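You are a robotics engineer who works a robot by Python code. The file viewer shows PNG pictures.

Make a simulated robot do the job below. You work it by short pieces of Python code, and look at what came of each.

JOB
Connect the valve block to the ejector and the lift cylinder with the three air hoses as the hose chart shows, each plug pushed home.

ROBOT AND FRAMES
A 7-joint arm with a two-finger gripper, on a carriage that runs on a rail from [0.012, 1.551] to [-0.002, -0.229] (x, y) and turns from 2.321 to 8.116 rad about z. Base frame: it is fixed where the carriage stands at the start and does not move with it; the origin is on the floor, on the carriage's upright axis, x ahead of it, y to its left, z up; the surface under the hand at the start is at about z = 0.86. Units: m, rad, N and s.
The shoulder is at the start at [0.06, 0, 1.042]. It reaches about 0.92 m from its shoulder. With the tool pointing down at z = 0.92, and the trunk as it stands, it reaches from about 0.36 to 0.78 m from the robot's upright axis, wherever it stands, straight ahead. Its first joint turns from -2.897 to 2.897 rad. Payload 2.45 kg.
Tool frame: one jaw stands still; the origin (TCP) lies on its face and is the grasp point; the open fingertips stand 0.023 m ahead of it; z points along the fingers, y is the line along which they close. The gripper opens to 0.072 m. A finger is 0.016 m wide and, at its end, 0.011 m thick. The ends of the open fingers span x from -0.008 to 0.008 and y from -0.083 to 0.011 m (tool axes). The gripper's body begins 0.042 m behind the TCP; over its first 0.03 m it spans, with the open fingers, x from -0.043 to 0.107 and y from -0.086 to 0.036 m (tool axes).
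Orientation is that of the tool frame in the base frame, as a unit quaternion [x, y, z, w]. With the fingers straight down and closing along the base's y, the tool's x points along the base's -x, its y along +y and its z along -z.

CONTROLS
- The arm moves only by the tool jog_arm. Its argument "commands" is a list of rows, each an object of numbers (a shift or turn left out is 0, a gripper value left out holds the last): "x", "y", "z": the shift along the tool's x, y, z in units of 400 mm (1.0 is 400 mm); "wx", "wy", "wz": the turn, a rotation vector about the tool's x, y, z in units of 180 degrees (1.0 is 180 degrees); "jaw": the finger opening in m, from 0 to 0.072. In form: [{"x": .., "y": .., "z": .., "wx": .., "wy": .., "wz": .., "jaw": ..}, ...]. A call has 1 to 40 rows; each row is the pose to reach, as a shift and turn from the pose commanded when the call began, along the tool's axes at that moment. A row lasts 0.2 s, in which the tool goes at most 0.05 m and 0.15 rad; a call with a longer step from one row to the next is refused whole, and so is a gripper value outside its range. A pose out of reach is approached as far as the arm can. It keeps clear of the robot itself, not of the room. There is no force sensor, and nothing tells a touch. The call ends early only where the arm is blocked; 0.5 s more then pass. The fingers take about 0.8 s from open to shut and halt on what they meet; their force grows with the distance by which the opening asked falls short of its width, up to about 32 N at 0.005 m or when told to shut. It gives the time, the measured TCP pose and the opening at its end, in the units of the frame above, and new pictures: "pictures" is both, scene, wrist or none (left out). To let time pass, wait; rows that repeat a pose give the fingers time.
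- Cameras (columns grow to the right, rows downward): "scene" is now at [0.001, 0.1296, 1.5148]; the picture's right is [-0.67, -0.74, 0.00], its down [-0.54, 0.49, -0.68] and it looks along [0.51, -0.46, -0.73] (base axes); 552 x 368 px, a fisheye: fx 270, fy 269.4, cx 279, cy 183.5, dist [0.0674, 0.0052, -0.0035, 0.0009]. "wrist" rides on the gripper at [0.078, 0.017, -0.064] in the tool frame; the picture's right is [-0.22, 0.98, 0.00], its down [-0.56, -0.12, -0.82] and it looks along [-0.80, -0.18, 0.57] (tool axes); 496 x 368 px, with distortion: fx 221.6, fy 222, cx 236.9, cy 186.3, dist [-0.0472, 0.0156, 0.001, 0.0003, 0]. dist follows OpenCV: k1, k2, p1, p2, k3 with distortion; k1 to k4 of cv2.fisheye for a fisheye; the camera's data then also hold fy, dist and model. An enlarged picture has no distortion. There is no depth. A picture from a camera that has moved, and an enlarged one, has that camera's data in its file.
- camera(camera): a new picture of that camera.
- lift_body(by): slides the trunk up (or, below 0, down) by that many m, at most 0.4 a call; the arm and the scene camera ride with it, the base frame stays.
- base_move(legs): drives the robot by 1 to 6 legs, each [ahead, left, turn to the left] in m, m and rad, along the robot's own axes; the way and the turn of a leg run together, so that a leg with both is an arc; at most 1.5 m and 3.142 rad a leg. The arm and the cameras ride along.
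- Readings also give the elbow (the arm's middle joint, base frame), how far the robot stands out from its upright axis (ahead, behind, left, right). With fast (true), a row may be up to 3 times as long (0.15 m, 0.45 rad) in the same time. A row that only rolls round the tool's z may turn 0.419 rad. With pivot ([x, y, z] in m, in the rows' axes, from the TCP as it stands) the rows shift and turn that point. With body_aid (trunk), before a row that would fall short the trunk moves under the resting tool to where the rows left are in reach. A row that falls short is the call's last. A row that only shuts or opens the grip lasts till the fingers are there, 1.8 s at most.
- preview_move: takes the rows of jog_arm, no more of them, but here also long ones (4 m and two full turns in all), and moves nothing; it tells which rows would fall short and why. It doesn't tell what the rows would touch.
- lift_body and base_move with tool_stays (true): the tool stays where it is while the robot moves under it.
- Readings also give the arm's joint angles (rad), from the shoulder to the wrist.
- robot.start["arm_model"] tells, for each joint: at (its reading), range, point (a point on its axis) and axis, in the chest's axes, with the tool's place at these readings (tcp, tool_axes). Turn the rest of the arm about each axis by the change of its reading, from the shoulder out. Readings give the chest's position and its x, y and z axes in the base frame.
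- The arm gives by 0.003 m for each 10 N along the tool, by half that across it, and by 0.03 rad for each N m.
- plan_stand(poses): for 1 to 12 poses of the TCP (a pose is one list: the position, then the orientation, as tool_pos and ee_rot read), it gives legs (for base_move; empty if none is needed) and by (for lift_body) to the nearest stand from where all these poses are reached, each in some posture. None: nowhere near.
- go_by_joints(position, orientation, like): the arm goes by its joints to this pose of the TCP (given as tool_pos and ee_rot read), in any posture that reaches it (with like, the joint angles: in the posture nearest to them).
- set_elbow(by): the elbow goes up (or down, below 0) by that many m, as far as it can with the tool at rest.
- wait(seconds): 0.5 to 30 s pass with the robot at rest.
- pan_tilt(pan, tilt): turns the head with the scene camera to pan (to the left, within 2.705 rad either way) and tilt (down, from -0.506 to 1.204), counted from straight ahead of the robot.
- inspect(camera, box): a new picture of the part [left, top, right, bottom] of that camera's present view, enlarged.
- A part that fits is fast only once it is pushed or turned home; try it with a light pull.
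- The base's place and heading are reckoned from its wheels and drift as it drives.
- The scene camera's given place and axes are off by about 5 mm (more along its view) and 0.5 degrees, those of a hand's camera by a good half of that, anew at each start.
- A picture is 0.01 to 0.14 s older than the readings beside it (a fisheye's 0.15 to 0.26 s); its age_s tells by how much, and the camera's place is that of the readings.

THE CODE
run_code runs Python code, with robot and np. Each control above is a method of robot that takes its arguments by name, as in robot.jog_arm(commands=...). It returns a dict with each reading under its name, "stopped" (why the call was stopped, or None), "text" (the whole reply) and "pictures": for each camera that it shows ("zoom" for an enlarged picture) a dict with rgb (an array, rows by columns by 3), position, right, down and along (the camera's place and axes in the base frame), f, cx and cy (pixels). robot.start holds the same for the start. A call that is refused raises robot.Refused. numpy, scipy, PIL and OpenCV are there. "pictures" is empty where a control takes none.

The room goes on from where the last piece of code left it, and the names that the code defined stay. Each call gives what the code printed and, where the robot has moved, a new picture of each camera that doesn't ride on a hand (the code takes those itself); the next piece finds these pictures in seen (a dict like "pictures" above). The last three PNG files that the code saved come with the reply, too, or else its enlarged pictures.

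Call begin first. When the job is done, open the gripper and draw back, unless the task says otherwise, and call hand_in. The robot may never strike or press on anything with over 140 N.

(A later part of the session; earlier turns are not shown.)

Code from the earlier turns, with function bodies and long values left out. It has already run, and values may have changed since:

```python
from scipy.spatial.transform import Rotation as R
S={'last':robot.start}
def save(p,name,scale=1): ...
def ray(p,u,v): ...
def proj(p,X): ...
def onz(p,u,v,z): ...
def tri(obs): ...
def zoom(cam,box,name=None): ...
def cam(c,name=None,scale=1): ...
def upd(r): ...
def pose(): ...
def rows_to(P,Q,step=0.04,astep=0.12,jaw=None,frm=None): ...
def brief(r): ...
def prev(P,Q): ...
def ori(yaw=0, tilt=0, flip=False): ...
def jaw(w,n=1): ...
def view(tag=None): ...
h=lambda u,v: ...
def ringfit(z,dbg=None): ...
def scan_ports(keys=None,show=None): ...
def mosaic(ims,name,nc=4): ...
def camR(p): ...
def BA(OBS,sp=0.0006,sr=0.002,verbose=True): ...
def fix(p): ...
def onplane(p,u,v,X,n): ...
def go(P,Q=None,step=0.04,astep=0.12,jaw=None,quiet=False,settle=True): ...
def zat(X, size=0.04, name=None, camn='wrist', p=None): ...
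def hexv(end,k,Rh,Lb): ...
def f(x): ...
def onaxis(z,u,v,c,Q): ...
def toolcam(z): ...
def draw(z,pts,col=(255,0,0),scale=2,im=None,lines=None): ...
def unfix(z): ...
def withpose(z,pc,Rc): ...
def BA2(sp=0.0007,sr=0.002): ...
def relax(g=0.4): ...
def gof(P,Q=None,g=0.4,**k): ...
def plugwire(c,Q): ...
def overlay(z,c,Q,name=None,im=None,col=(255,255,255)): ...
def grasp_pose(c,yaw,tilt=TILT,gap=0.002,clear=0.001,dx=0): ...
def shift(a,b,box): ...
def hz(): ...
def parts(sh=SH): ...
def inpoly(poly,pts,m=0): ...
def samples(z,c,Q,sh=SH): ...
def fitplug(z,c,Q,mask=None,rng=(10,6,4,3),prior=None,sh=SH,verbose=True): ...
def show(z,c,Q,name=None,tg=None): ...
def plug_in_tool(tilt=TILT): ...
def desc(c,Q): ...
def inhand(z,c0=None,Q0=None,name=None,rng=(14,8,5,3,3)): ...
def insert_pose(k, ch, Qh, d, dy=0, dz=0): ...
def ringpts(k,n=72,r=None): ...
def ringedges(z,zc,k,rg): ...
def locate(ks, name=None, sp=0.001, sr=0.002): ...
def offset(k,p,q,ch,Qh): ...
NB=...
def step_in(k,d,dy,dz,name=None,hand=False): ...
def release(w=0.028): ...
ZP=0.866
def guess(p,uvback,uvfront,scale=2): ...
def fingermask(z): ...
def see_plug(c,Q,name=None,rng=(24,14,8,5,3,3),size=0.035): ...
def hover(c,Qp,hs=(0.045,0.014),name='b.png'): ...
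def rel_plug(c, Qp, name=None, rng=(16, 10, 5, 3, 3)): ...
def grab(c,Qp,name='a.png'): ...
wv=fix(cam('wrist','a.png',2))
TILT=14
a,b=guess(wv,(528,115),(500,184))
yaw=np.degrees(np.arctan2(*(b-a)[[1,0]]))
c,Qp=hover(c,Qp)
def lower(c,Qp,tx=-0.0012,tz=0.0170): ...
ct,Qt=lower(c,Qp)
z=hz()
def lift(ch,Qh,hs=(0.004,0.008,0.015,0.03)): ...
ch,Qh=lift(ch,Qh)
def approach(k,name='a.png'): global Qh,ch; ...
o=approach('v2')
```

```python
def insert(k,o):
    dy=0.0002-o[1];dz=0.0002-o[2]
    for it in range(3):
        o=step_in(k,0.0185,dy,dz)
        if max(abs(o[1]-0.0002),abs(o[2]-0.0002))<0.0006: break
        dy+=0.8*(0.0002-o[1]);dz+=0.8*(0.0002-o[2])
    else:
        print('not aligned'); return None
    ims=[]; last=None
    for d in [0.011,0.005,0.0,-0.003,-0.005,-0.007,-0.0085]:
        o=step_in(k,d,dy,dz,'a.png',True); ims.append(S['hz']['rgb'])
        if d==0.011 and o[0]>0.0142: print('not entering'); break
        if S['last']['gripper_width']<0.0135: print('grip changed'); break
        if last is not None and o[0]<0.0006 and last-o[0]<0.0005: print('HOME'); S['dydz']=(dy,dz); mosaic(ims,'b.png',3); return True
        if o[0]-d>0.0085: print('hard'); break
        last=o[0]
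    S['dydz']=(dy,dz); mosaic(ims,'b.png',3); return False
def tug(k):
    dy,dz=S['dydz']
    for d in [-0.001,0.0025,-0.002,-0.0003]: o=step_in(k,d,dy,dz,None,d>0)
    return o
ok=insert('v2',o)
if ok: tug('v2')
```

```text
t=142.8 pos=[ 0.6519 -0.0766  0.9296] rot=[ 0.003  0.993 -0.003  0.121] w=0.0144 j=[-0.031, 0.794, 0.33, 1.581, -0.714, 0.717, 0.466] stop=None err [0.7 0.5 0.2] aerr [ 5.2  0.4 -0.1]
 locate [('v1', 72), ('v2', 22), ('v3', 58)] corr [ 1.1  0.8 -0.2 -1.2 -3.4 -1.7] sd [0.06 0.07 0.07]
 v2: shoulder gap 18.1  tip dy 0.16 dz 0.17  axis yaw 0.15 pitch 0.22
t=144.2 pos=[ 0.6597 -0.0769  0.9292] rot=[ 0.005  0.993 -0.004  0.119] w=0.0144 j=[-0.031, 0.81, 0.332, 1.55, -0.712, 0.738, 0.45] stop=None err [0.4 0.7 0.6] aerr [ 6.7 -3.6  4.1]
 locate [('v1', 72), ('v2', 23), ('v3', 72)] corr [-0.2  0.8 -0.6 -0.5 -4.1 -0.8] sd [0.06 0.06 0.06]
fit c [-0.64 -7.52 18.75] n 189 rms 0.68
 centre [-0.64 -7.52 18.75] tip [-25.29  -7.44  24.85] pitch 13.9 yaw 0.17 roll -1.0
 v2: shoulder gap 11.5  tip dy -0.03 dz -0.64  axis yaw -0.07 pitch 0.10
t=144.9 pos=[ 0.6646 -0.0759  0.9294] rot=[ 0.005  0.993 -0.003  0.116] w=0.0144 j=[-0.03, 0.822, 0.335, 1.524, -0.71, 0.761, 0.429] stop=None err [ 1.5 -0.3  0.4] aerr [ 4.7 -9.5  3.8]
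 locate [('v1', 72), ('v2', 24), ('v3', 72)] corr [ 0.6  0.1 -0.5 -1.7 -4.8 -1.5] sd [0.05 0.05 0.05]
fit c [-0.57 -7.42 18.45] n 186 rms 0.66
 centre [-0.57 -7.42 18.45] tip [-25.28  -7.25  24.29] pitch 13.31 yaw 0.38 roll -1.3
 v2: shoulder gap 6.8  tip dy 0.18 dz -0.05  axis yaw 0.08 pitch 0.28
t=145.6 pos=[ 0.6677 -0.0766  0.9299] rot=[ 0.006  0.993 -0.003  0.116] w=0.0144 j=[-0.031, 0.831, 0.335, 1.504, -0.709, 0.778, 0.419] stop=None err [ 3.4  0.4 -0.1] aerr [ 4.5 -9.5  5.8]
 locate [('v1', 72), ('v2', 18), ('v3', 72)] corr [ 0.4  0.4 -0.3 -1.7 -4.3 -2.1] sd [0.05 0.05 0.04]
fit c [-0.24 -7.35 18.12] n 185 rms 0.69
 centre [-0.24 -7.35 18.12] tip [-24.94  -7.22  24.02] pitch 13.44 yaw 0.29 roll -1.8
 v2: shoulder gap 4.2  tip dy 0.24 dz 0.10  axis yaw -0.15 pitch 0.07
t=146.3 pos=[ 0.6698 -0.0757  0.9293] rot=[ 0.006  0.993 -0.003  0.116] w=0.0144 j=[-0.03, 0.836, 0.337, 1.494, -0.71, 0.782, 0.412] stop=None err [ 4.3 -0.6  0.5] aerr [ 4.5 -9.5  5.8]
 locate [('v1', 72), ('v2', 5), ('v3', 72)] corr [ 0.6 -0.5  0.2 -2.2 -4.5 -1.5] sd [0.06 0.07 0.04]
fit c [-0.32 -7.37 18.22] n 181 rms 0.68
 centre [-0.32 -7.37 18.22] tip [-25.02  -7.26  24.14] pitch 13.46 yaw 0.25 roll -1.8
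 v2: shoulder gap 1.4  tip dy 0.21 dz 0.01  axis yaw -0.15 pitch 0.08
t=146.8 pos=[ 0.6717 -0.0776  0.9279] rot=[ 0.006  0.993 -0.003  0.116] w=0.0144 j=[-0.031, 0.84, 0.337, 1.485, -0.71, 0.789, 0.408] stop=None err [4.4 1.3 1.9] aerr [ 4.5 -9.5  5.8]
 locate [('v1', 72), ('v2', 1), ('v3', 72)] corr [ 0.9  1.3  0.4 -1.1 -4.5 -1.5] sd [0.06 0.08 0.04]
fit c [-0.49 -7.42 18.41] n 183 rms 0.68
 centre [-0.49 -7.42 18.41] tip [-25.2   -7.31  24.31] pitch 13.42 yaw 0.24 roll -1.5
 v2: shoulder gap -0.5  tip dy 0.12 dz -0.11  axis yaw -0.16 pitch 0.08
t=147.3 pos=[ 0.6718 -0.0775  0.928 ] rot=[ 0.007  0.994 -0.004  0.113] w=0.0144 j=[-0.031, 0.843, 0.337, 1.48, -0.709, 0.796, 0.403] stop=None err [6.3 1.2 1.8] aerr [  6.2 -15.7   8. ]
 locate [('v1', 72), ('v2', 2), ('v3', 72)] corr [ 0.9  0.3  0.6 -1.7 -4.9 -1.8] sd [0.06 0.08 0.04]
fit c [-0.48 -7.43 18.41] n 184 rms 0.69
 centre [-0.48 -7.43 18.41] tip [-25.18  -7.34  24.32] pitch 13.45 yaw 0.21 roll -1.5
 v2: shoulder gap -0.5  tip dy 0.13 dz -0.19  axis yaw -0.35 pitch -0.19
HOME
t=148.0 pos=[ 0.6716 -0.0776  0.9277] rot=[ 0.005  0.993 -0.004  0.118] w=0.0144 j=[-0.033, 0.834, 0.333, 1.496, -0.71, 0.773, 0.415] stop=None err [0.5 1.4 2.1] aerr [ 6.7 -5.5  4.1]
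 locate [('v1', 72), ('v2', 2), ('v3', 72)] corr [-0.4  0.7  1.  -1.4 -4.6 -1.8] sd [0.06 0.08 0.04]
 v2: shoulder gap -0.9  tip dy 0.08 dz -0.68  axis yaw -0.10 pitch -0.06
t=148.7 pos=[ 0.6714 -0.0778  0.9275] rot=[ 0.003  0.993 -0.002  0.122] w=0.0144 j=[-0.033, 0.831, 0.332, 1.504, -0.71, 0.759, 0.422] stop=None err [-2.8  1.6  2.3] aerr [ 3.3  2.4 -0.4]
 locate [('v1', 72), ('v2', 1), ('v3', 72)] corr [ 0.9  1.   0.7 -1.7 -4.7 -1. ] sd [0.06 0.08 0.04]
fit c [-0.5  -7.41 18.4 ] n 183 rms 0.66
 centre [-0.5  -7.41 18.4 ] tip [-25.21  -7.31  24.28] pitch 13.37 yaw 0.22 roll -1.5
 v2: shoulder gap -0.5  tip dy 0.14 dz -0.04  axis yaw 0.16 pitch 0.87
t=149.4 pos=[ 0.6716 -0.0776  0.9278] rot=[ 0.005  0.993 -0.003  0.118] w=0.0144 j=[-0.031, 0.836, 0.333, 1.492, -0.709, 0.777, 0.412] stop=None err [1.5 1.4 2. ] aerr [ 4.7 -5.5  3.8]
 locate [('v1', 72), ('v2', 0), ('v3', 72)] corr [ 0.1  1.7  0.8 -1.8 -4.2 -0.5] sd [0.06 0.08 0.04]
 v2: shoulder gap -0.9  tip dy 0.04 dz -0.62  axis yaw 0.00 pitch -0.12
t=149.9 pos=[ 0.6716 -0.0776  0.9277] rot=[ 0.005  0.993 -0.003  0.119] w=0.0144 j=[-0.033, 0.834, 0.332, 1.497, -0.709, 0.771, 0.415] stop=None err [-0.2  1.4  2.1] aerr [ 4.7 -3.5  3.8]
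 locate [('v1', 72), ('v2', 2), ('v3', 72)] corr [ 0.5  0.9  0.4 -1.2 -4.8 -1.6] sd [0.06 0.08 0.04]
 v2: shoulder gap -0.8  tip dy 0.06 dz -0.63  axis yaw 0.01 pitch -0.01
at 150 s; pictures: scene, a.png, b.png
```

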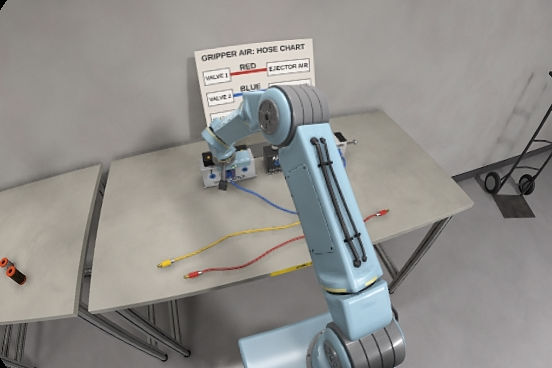

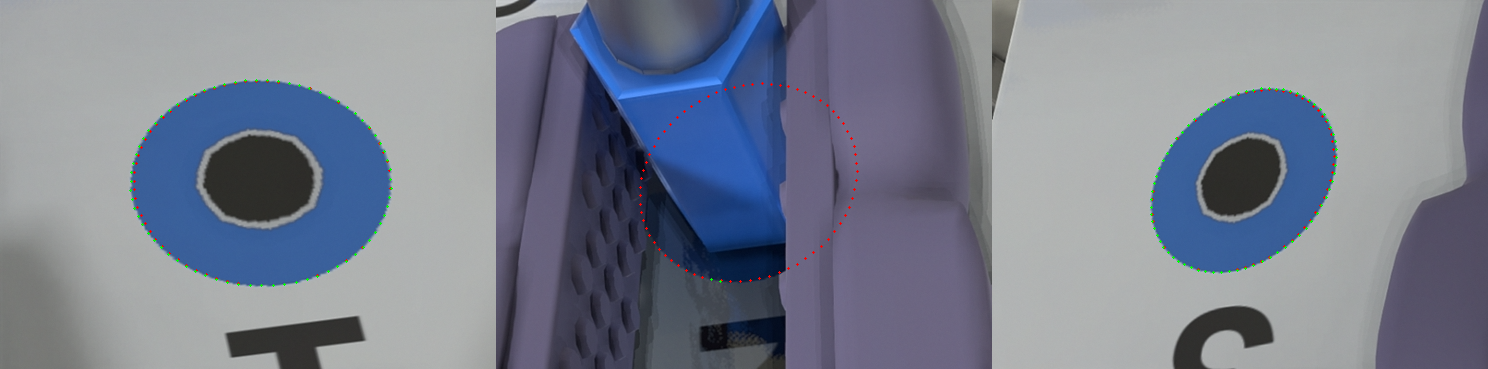

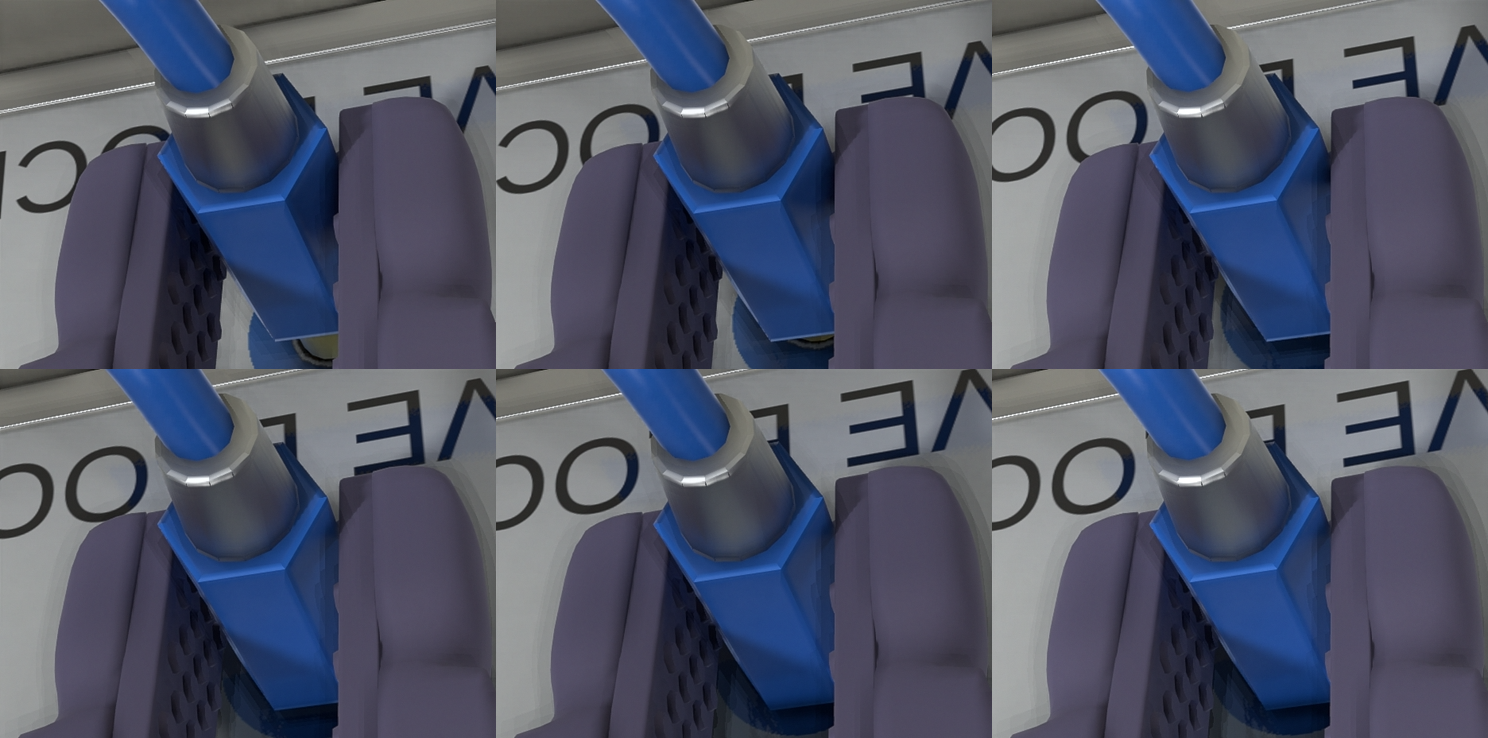

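```python
release()
gof([0.60,-0.12,1.0],ori(0,0))
cam('wrist','b.png',2)
gof([0.45,-0.50,1.15],ori(-20,0))
r=robot.pan_tilt(pan=-0.15,tilt=0.8)
sz3=zoom('scene',[170,120,430,290]); save(sz3,'a.png',1.8)
```

```text
t=150.9 pos=[ 0.67   -0.076   0.9301] rot=[ 0.005  0.993 -0.003  0.119] w=0.0284 j=[-0.033, 0.833, 0.333, 1.496, -0.709, 0.775, 0.415] stop=None
t=153.3 pos=[ 0.6403 -0.0713  0.9784] rot=[ 0.005  0.993 -0.003  0.119] w=0.0284 j=[-0.03, 0.703, 0.351, 1.593, -0.681, 0.81, 0.408] stop=None err [-0.8 -0.9 -0.1] aerr [ 4.7 -3.5  3.8]
t=154.4 pos=[ 0.5997 -0.1192  1.0013] rot=[-0.002  1.     0.     0.001] w=0.0284 j=[0.126, 0.663, 0.45, 1.599, -0.639, 1.119, 0.127] stop=None err [ 0.3 -0.8 -1.3] aerr [ 0.  2. -4.]
t=157.1 pos=[ 0.4513 -0.5009  1.1508] rot=[ 0.174  0.985  0.002 -0.003] w=0.0284 j=[0.855, 0.356, 0.3, 1.588, -0.525, 1.445, -0.602] stop=None err [-1.3  0.9 -0.8] aerr [-5.  -5.2  0.6]
at 158 s; pictures: scene, b.png, a.png
```

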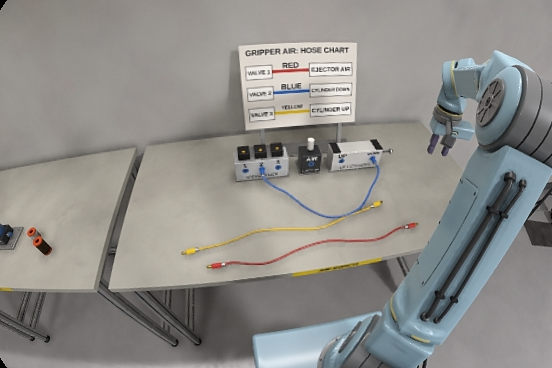

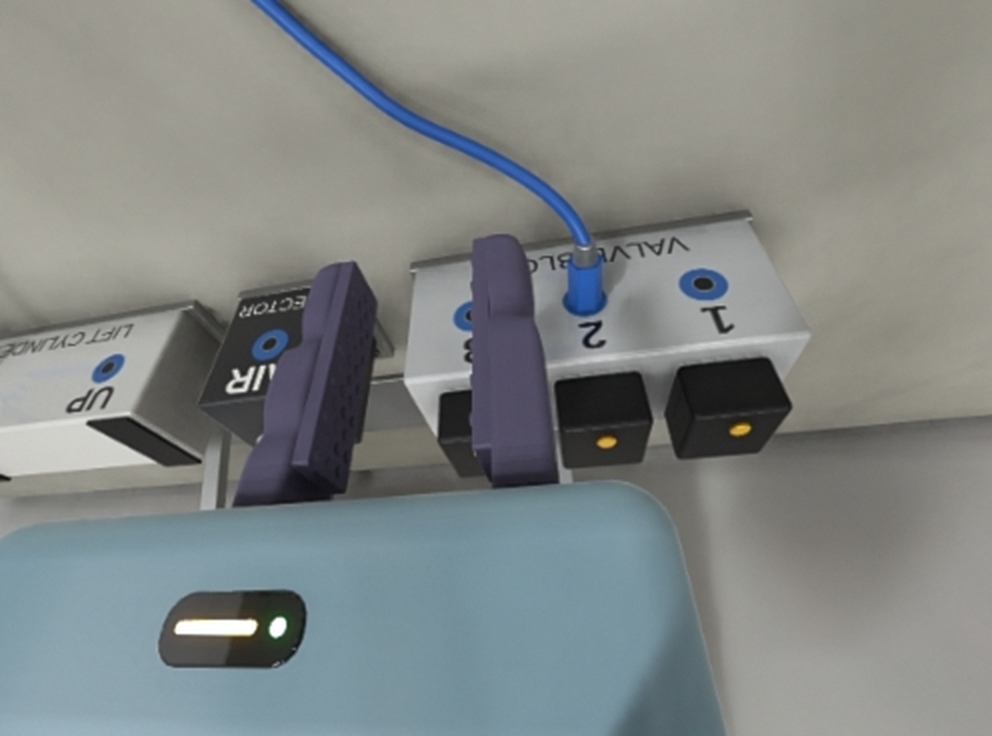

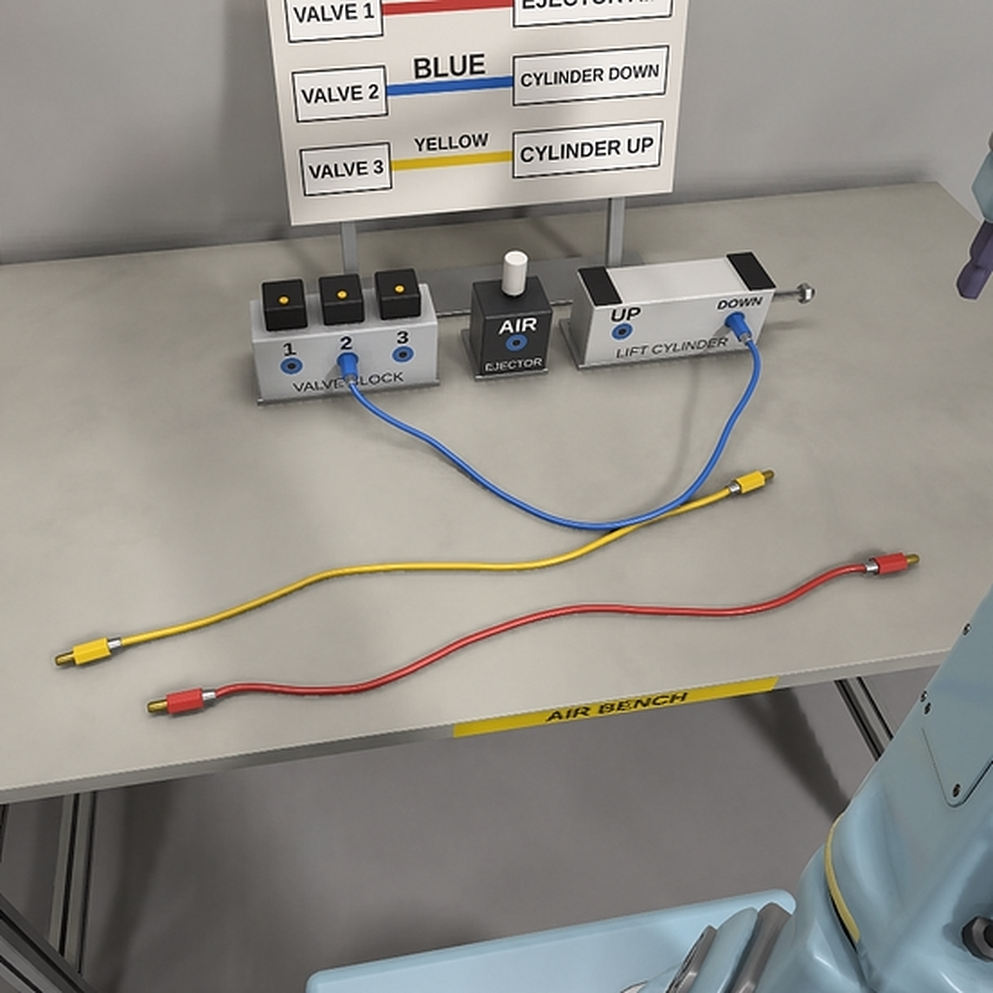

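```python
a,b=guess(sz3,(738,487),(763,478),1.8); print(a,b)
gof([0.50,-0.43,1.0],ori(-50,5))
gof([0.505,-0.42,0.965],ori(-70,5))
wv=fix(cam('wrist','a.png',2))
```

```text
[ 0.4994 -0.4168  0.868 ] [ 0.506  -0.4437  0.868 ]
t=159.8 pos=[ 0.4997 -0.4309  1.    ] rot=[ 0.422  0.906 -0.019  0.038] w=0.0284 j=[0.59, 0.494, 0.192, 1.869, -0.415, 0.836, 0.37] stop=None err [0.3 0.9 0. ] aerr [-0.3 -3.3 -0.8]
t=160.9 pos=[ 0.5037 -0.4205  0.965 ] rot=[ 0.574  0.817 -0.024  0.037] w=0.0284 j=[0.466, 0.548, 0.066, 1.894, -0.356, 0.75, 0.745] stop=None err [1.3 0.5 0. ] aerr [-0.2  3.4  3. ]
at 161 s; pictures: scene, a.png
```

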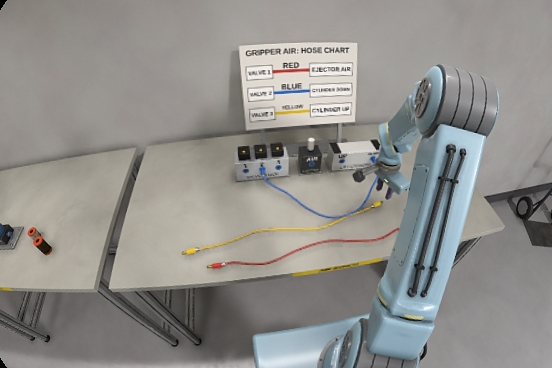

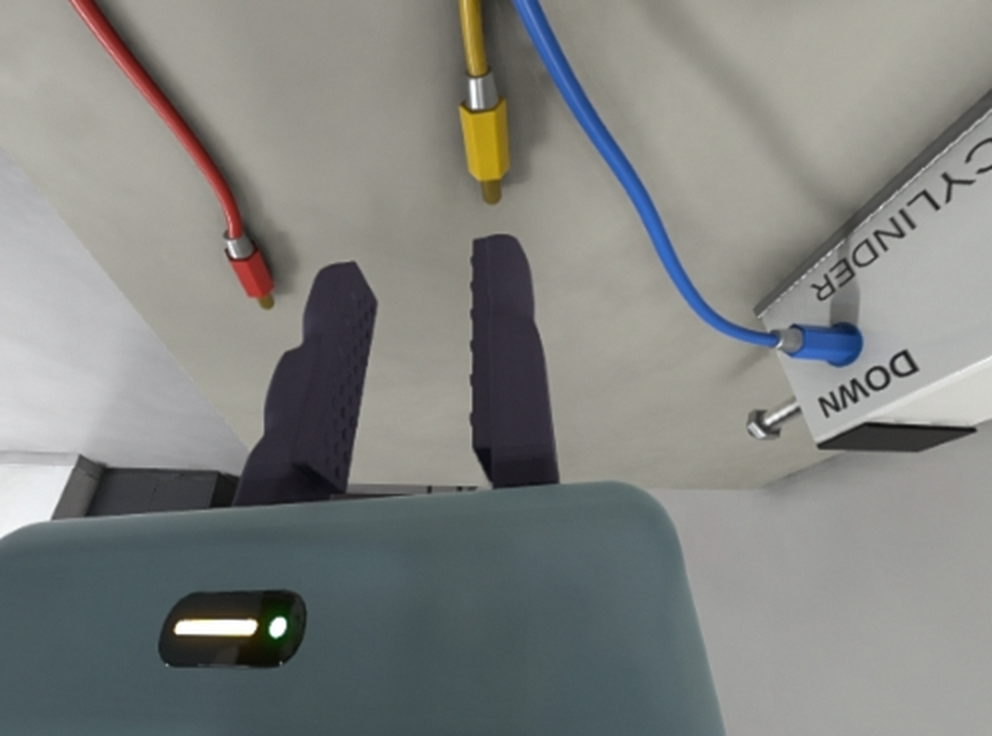

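```python
def start_plug(wv,uvb,uvf):
    a,b=guess(wv,uvb,uvf); c=(a+b)/2; c[2]=ZP; yaw=np.degrees(np.arctan2(*(b-a)[[1,0]])); print(c,yaw,np.linalg.norm(b-a))
    return see_plug(c,R.from_euler('z',yaw,degrees=True),'a.png')
c,Qp=start_plug(wv,(483,103),(489,174))
c,Qp=hover(c,Qp); cam('wrist','c.png',2);
```

```text
[ 0.5123 -0.4357  0.866 ] -76.42703485179996 0.027727149156484807
fit c [ 512.32 -435.59  866.18] n 266 rms 0.57
 ypr [-75.2  -0.9  -1. ]
t=161.7 pos=[ 0.5204 -0.43    0.9291] rot=[ 0.605  0.787 -0.075  0.096] w=0.0284 j=[0.29, 0.627, -0.112, 1.911, -0.426, 0.553, 1.037] stop=None err [0.4 1.4 0.2] aerr [ 0.4 -1.9 -1. ]
fit c [ 513.27 -434.42  866.38] n 304 rms 0.43
 ypr [-75.1  -0.7   0.1]
t=162.7 pos=[ 0.5215 -0.4278  0.8971] rot=[ 0.604  0.788 -0.075  0.096] w=0.0284 j=[0.274, 0.688, -0.129, 1.918, -0.412, 0.475, 1.079] stop=None err [0.3 0.4 1.2] aerr [ 0.4 -2.2 -1.7]
fit c [ 513.34 -434.44  866.68] n 244 rms 0.51
 ypr [-75.   -0.2   0.1]
at 163 s; pictures: scene, a.png, b.png, c.png
```

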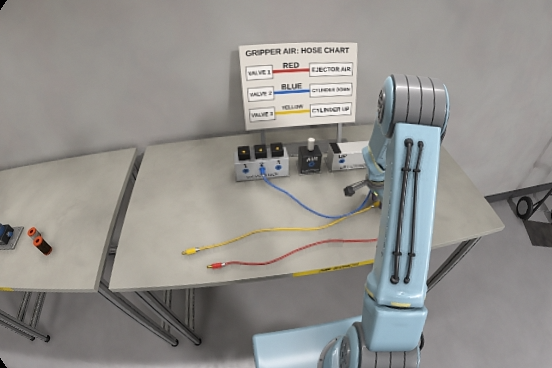

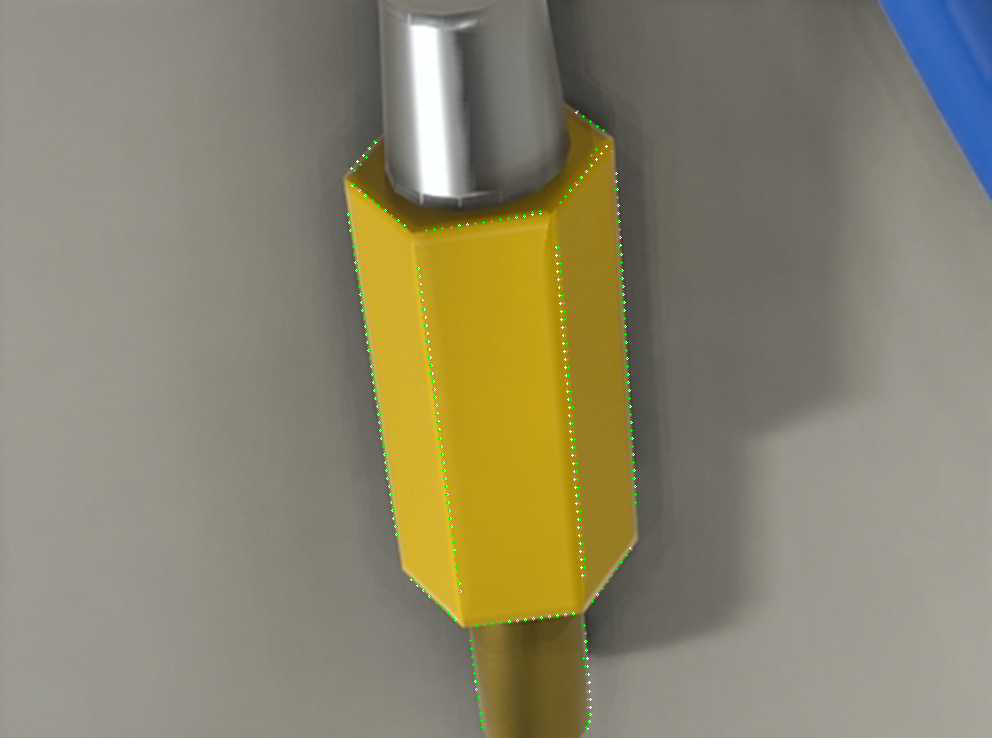

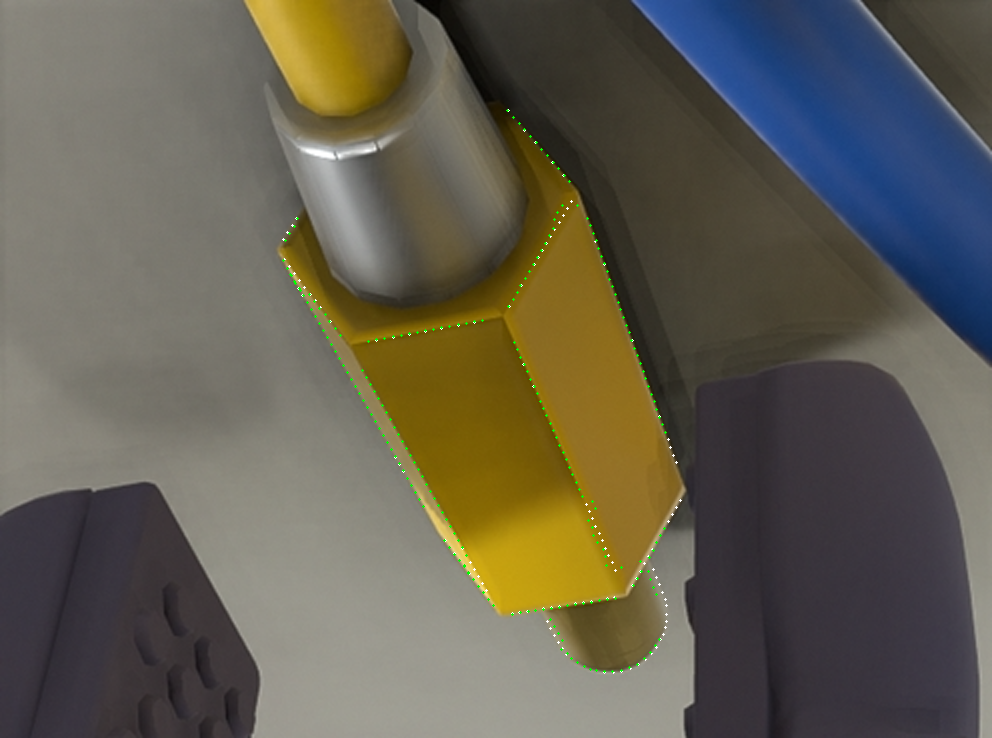

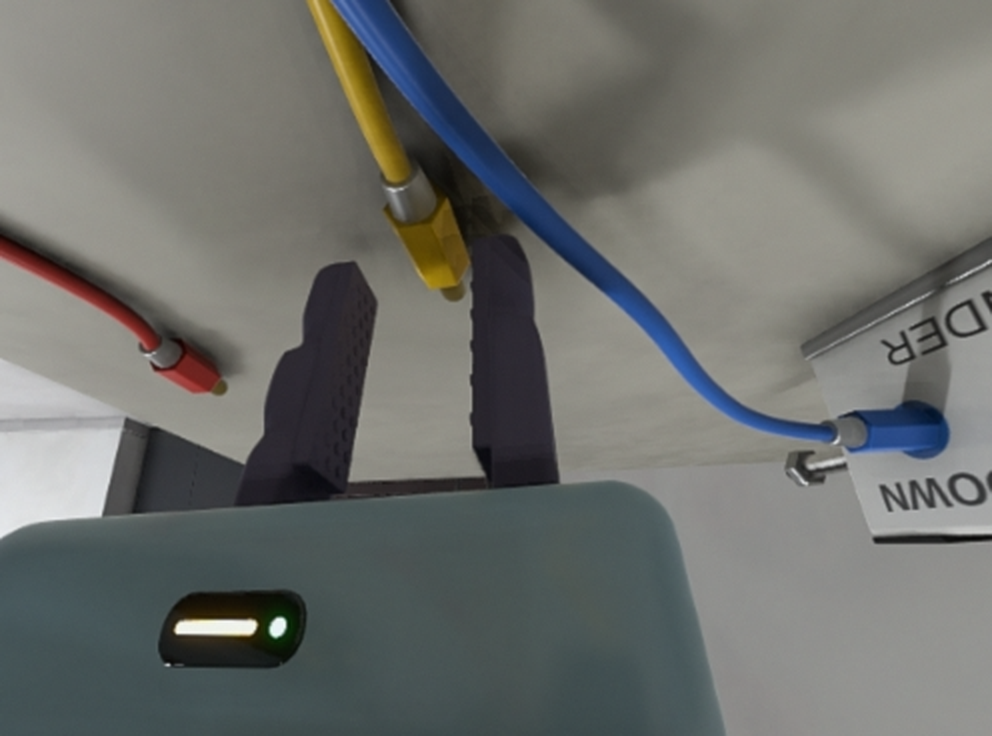

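```python
ct,Qt=lower(c,Qp,tz=0.0175)
jaw(0.019); jaw(0.0,2)
z=hz(); ch,Qh=inhand(z,ct+[0,0.001,0],Qt)
ch,Qh=lift(ch,Qh,hs=(0.004,0.009))
P,Q=S['C']
if S['last']['gripper_width']>0.01:
    go(P+[-0.04,-0.01,0],Q,step=0.006)
    cam('wrist','b.png',2); zoom('scene',[280,150,410,260],'c.png')
```

```text
t=163.4 pos=[ 0.5231 -0.4271  0.8892] rot=[ 0.604  0.788 -0.075  0.096] w=0.0284 j=[0.269, 0.705, -0.134, 1.922, -0.407, 0.454, 1.091] stop=None err [-1.3 -0.4 -0.9] aerr [ 0.4 -2.2 -0.6]
fit c [  0.87 -12.25  23.77] n 253 rms 0.69
 centre [  0.87 -12.25  23.77] tip [-23.8  -12.27  29.83] pitch 13.81 yaw -0.06 roll -0.3
 last step [-3.6 -0.5 -6.6]
t=164.3 pos=[ 0.5198 -0.4281  0.8838] rot=[ 0.604  0.788 -0.075  0.097] w=0.0275 j=[0.265, 0.712, -0.141, 1.93, -0.405, 0.429, 1.101] stop=None err [-1.6  0.2 -2.1] aerr [ 1.6 -0.6 -0.7]
fit c [-0.1  -9.51 18.67] n 212 rms 0.7
 centre [-0.1  -9.51 18.67] tip [-24.75  -9.5   24.77] pitch 13.89 yaw 0.02 roll -0.2
t=165.1 pos=[ 0.5183 -0.4275  0.8842] rot=[ 0.605  0.787 -0.075  0.098] w=0.0183 j=[0.258, 0.712, -0.148, 1.934, -0.407, 0.426, 1.108] stop=None
t=166.1 pos=[ 0.517  -0.4278  0.8845] rot=[ 0.606  0.786 -0.075  0.096] w=0.0142 j=[0.265, 0.71, -0.141, 1.936, -0.403, 0.429, 1.103] stop=None
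fit c [-0.76 -7.43 18.81] n 184 rms 0.57
 centre [-0.76 -7.43 18.81] tip [-25.41  -7.17  24.93] pitch 13.93 yaw 0.58 roll 0.8
t=166.8 pos=[ 0.5196 -0.427   0.8859] rot=[ 0.605  0.787 -0.073  0.097] w=0.0142 j=[0.271, 0.709, -0.136, 1.934, -0.401, 0.433, 1.098] stop=None err [-1.4 -0.9 -0.2] aerr [-1.6  2.1  1.7]
fit c [-0.78 -7.42 18.84] n 185 rms 0.57
 centre [-0.78 -7.42 18.84] tip [-25.44  -7.17  24.95] pitch 13.92 yaw 0.56 roll 0.9
t=167.5 pos=[ 0.5185 -0.426   0.8911] rot=[ 0.605  0.787 -0.073  0.097] w=0.0142 j=[0.271, 0.696, -0.134, 1.932, -0.401, 0.447, 1.089] stop=None err [-0.3 -1.9 -0.4] aerr [-1.6  2.1  1.7]
fit c [-0.83 -7.43 18.88] n 185 rms 0.55
 centre [-0.83 -7.43 18.88] tip [-25.49  -7.18  24.98] pitch 13.9 yaw 0.55 roll 0.9
t=169.3 pos=[ 0.4791 -0.4353  0.8912] rot=[ 0.605  0.787 -0.073  0.097] w=0.0142 j=[0.302, 0.651, -0.157, 2.051, -0.396, 0.351, 1.087] stop=None err [-0.9 -2.6 -0.5] aerr [-1.6  2.1  1.7]
at 169 s; pictures: scene, a.png, b.png, c.png
```

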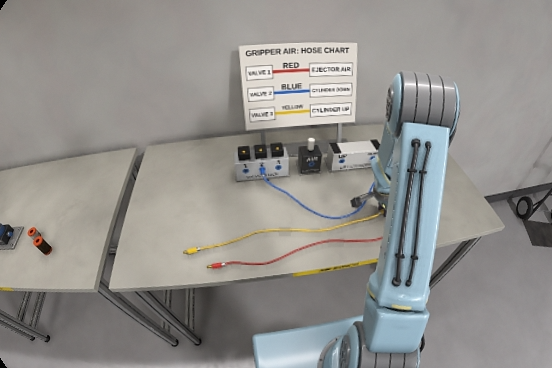

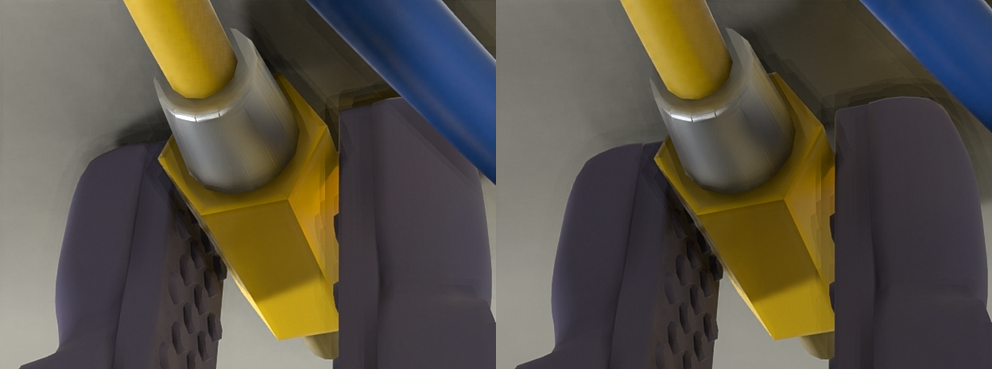

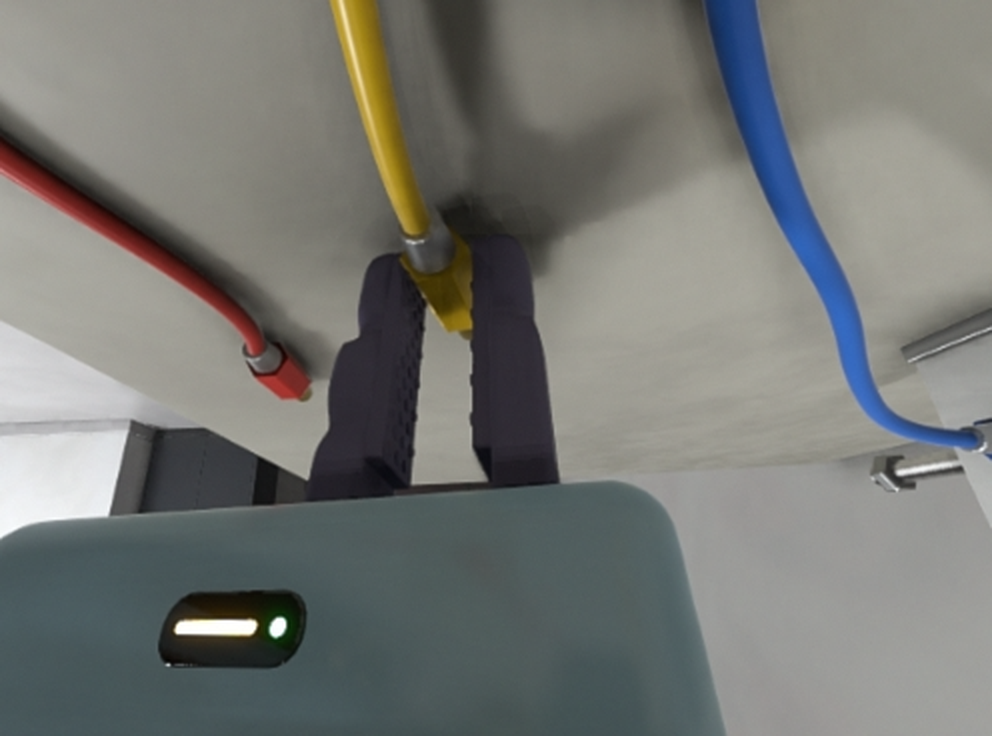

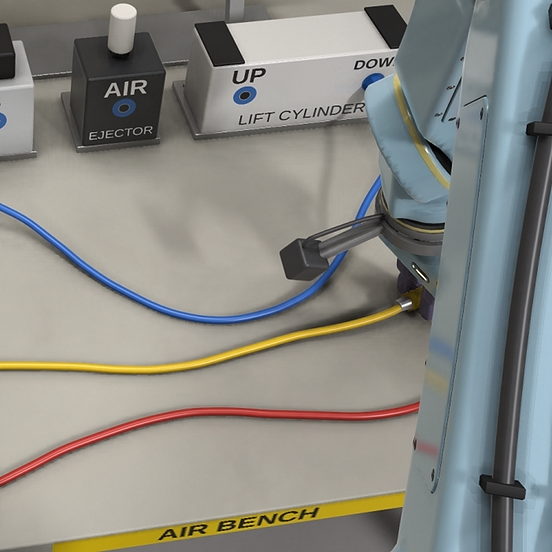

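```python
def carry(P,Q):
    r=gof(P,Q,step=0.012,astep=0.07); assert r['gripper_width']>0.01,'lost'
carry([0.48,-0.42,0.99],ori(-70,14))
carry([0.58,-0.36,0.98],ori(-10,14))
o=approach('up'); cam('wrist','b.png',2);
```

```text
t=171.5 pos=[ 0.4803 -0.4209  0.9905] rot=[ 0.569  0.813 -0.069  0.102] w=0.0142 j=[0.34, 0.436, -0.065, 2.023, -0.456, 0.616, 0.911] stop=None err [-0.3  0.9 -0.5] aerr [ 1.1  4.5 -0.9]
t=174.9 pos=[ 0.5811 -0.3591  0.9798] rot=[ 0.089  0.989 -0.013  0.121] w=0.0142 j=[0.559, 0.592, 0.386, 1.819, -0.543, 0.639, 0.058] stop=None err [-1.1 -0.9  0.2] aerr [ 4.  -1.2  5.5]
t=176.6 pos=[ 0.6257 -0.355   0.9308] rot=[0.005 0.993 0.001 0.12 ] w=0.0142 j=[0.539, 0.763, 0.41, 1.681, -0.59, 0.628, -0.072] stop=None err [-1.6 -1.7 -1.1] aerr [-3.2 -2.1  2.9]
fit c [-0.81 -7.41 18.89] n 184 rms 0.62
 centre [-0.81 -7.41 18.89] tip [-25.46  -7.35  25.04] pitch 14.0 yaw 0.14 roll 0.9
t=177.6 pos=[ 0.6395 -0.3562  0.9294] rot=[ 0.004  0.992 -0.001  0.124] w=0.0142 j=[0.527, 0.789, 0.41, 1.625, -0.593, 0.654, -0.091] stop=None err [ 1.6 -0.5  0.3] aerr [1.  4.3 1.4]
t=178.3 pos=[ 0.6462 -0.3567  0.9291] rot=[0.003 0.992 0.    0.124] w=0.0142 j=[0.522, 0.801, 0.41, 1.597, -0.595, 0.674, -0.101] stop=None err [ 0.9 -0.   0.6] aerr [-0.7  4.3 -0.9]
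 locate [('ej', 72), ('up', 20), ('dn', 52)] corr [ 0.6  0.2  0.  -1.6 -1.4 -2.4] sd [0.04 0.05 0.07]
 up: shoulder gap 21.8  tip dy -0.35 dz 0.25  axis yaw 0.05 pitch 0.31
at 179 s; pictures: scene, a.png, b.png
```

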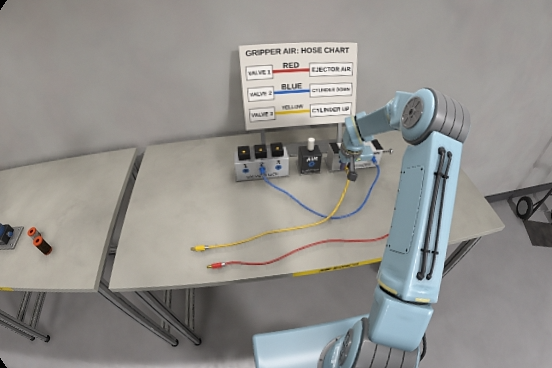

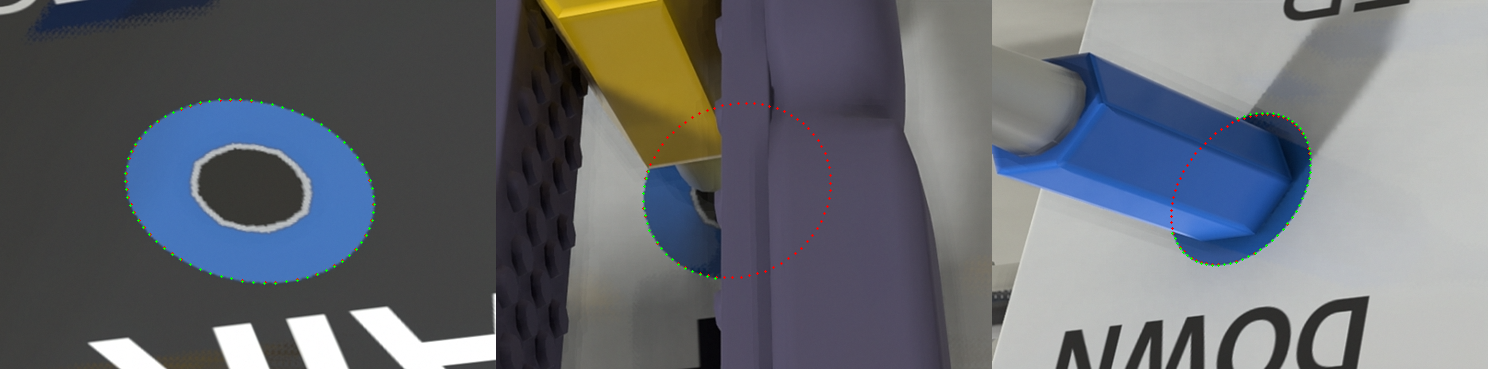

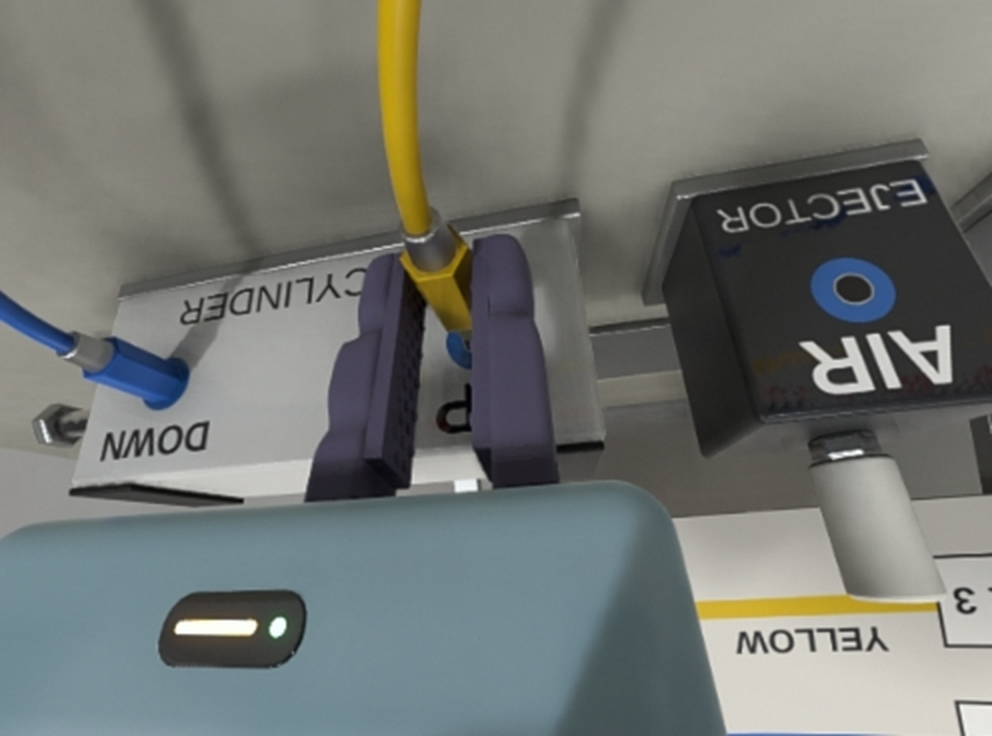

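```python
ok=insert('up',o)
if ok: tug('up')
```

```text
t=179.4 pos=[ 0.6515 -0.3574  0.9299] rot=[0.003 0.992 0.    0.124] w=0.0142 j=[0.517, 0.808, 0.408, 1.581, -0.597, 0.682, -0.105] stop=None err [-0.9  1.2 -0.2] aerr [-0.7  4.3 -0.9]
 locate [('ej', 72), ('up', 21), ('dn', 52)] corr [-0.   0.5 -0.5 -1.1 -1.5 -2.4] sd [0.04 0.05 0.07]
 up: shoulder gap 17.7  tip dy -0.07 dz -0.12  axis yaw 0.09 pitch 0.34
t=180.2 pos=[ 0.6574 -0.3571  0.9288] rot=[0.003 0.992 0.001 0.123] w=0.0142 j=[0.51, 0.822, 0.408, 1.55, -0.599, 0.702, -0.113] stop=None err [0.7 0.8 0.9] aerr [-2.7  2.3 -1.1]
 locate [('ej', 72), ('up', 23), ('dn', 52)] corr [ 0.5  0.4 -0.1 -1.6 -1.6 -1.7] sd [0.04 0.04 0.05]
fit c [-0.73 -7.36 18.76] n 184 rms 0.58
 centre [-0.73 -7.36 18.76] tip [-25.39  -7.28  24.84] pitch 13.86 yaw 0.18 roll 0.8
 up: shoulder gap 11.1  tip dy 0.29 dz -0.06  axis yaw 0.07 pitch 0.41
t=180.9 pos=[ 0.6621 -0.3571  0.9299] rot=[0.004 0.992 0.    0.122] w=0.0142 j=[0.503, 0.831, 0.407, 1.529, -0.6, 0.717, -0.119] stop=None err [ 2.   0.8 -0.2] aerr [-1.   0.4  1.1]
 locate [('ej', 72), ('up', 23), ('dn', 52)] corr [ 0.1  0.4 -1.3 -1.3 -1.7 -1.2] sd [0.04 0.04 0.04]
fit c [-0.76 -7.39 18.77] n 185 rms 0.56
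 centre [-0.76 -7.39 18.77] tip [-25.43  -7.33  24.84] pitch 13.8 yaw 0.13 roll 0.9
 up: shoulder gap 6.4  tip dy 0.27 dz -0.04  axis yaw -0.06 pitch 0.40
t=181.8 pos=[ 0.6646 -0.3568  0.9299] rot=[0.007 0.993 0.    0.119] w=0.0142 j=[0.497, 0.84, 0.405, 1.51, -0.602, 0.737, -0.126] stop=None err [ 4.5  0.5 -0.2] aerr [-1.7 -5.8  7.1]
 locate [('ej', 72), ('up', 17), ('dn', 52)] corr [ 0.4  0.5 -0.3 -0.7 -1.6  0.2] sd [0.04 0.05 0.04]
fit c [-0.74 -7.38 18.76] n 179 rms 0.54
 centre [-0.74 -7.38 18.76] tip [-25.41  -7.32  24.83] pitch 13.82 yaw 0.14 roll 0.8
 up: shoulder gap 4.2  tip dy 0.26 dz -0.03  axis yaw -0.20 pitch -0.01
t=182.5 pos=[ 0.6688 -0.3563  0.9293] rot=[0.005 0.993 0.    0.12 ] w=0.0142 j=[0.494, 0.846, 0.405, 1.492, -0.602, 0.747, -0.133] stop=None err [ 3.3 -0.1  0.4] aerr [-1.2 -3.9  3.1]
 locate [('ej', 72), ('up', 10), ('dn', 52)] corr [ 0.8  0.3  0.1 -1.8 -1.3 -1.2] sd [0.04 0.06 0.03]
fit c [-0.73 -7.38 18.77] n 178 rms 0.56
 centre [-0.73 -7.38 18.77] tip [-25.39  -7.32  24.86] pitch 13.87 yaw 0.13 roll 0.8
 up: shoulder gap -0.1  tip dy 0.28 dz -0.07  axis yaw -0.11 pitch -0.01
t=183.0 pos=[ 0.6691 -0.3563  0.9293] rot=[0.005 0.993 0.001 0.119] w=0.0142 j=[0.494, 0.85, 0.405, 1.489, -0.602, 0.752, -0.136] stop=None err [ 5.  -0.1  0.4] aerr [-3.2 -5.8  2.9]
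 locate [('ej', 72), ('up', 9), ('dn', 52)] corr [ 0.8  0.2  0.1 -2.3 -1.5 -1.1] sd [0.04 0.06 0.03]
fit c [-0.75 -7.38 18.8 ] n 177 rms 0.55
 centre [-0.75 -7.38 18.8 ] tip [-25.4   -7.32  24.9 ] pitch 13.9 yaw 0.13 roll 0.8
 up: shoulder gap -0.4  tip dy 0.27 dz -0.14  axis yaw -0.09 pitch -0.13
HOME
t=183.7 pos=[ 0.669  -0.3563  0.9291] rot=[0.004 0.992 0.    0.122] w=0.0142 j=[0.496, 0.845, 0.405, 1.499, -0.602, 0.737, -0.131] stop=None err [ 1.1 -0.   0.6] aerr [-1.   0.4  1.1]
 locate [('ej', 72), ('up', 7), ('dn', 52)] corr [ 0.5  0.4  0.5 -1.4 -2.  -1.1] sd [0.04 0.06 0.03]
 up: shoulder gap -0.5  tip dy 0.27 dz -0.22  axis yaw 0.03 pitch 0.13
t=184.5 pos=[ 0.6689 -0.3563  0.929 ] rot=[0.003 0.992 0.    0.125] w=0.0142 j=[0.496, 0.841, 0.405, 1.506, -0.6, 0.726, -0.127] stop=None err [-2.3 -0.   0.7] aerr [-0.7  6.3 -0.9]
 locate [('ej', 72), ('up', 8), ('dn', 52)] corr [ 0.1  0.1  0.2 -1.2 -1.9 -1.6] sd [0.04 0.06 0.03]
fit c [-0.72 -7.39 18.76] n 178 rms 0.55
 centre [-0.72 -7.39 18.76] tip [-25.37  -7.32  24.86] pitch 13.89 yaw 0.15 roll 0.8
 up: shoulder gap -0.3  tip dy 0.27 dz -0.03  axis yaw 0.15 pitch 0.56
t=185.1 pos=[ 0.669  -0.3563  0.9292] rot=[0.003 0.993 0.001 0.121] w=0.0142 j=[0.494, 0.846, 0.405, 1.494, -0.6, 0.744, -0.136] stop=None err [ 2.1 -0.1  0.5] aerr [-2.7 -1.9 -1.1]
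 locate [('ej', 72), ('up', 9), ('dn', 52)] corr [ 0.6  0.6 -0.4 -2.4 -1.6 -1.4] sd [0.04 0.06 0.03]
 up: shoulder gap -0.5  tip dy 0.26 dz -0.20  axis yaw 0.07 pitch 0.01
t=185.6 pos=[ 0.669  -0.3563  0.9292] rot=[0.003 0.993 0.    0.121] w=0.0142 j=[0.494, 0.845, 0.405, 1.497, -0.6, 0.742, -0.134] stop=None err [ 0.4 -0.   0.5] aerr [-0.7 -1.9 -0.9]
 locate [('ej', 72), ('up', 9), ('dn', 52)] corr [ 0.6  0.6 -0.3 -1.6 -1.7 -1.3] sd [0.04 0.06 0.03]
 up: shoulder gap -0.5  tip dy 0.27 dz -0.21  axis yaw 0.07 pitch 0.03
at 186 s; pictures: scene, a.png, b.png
```

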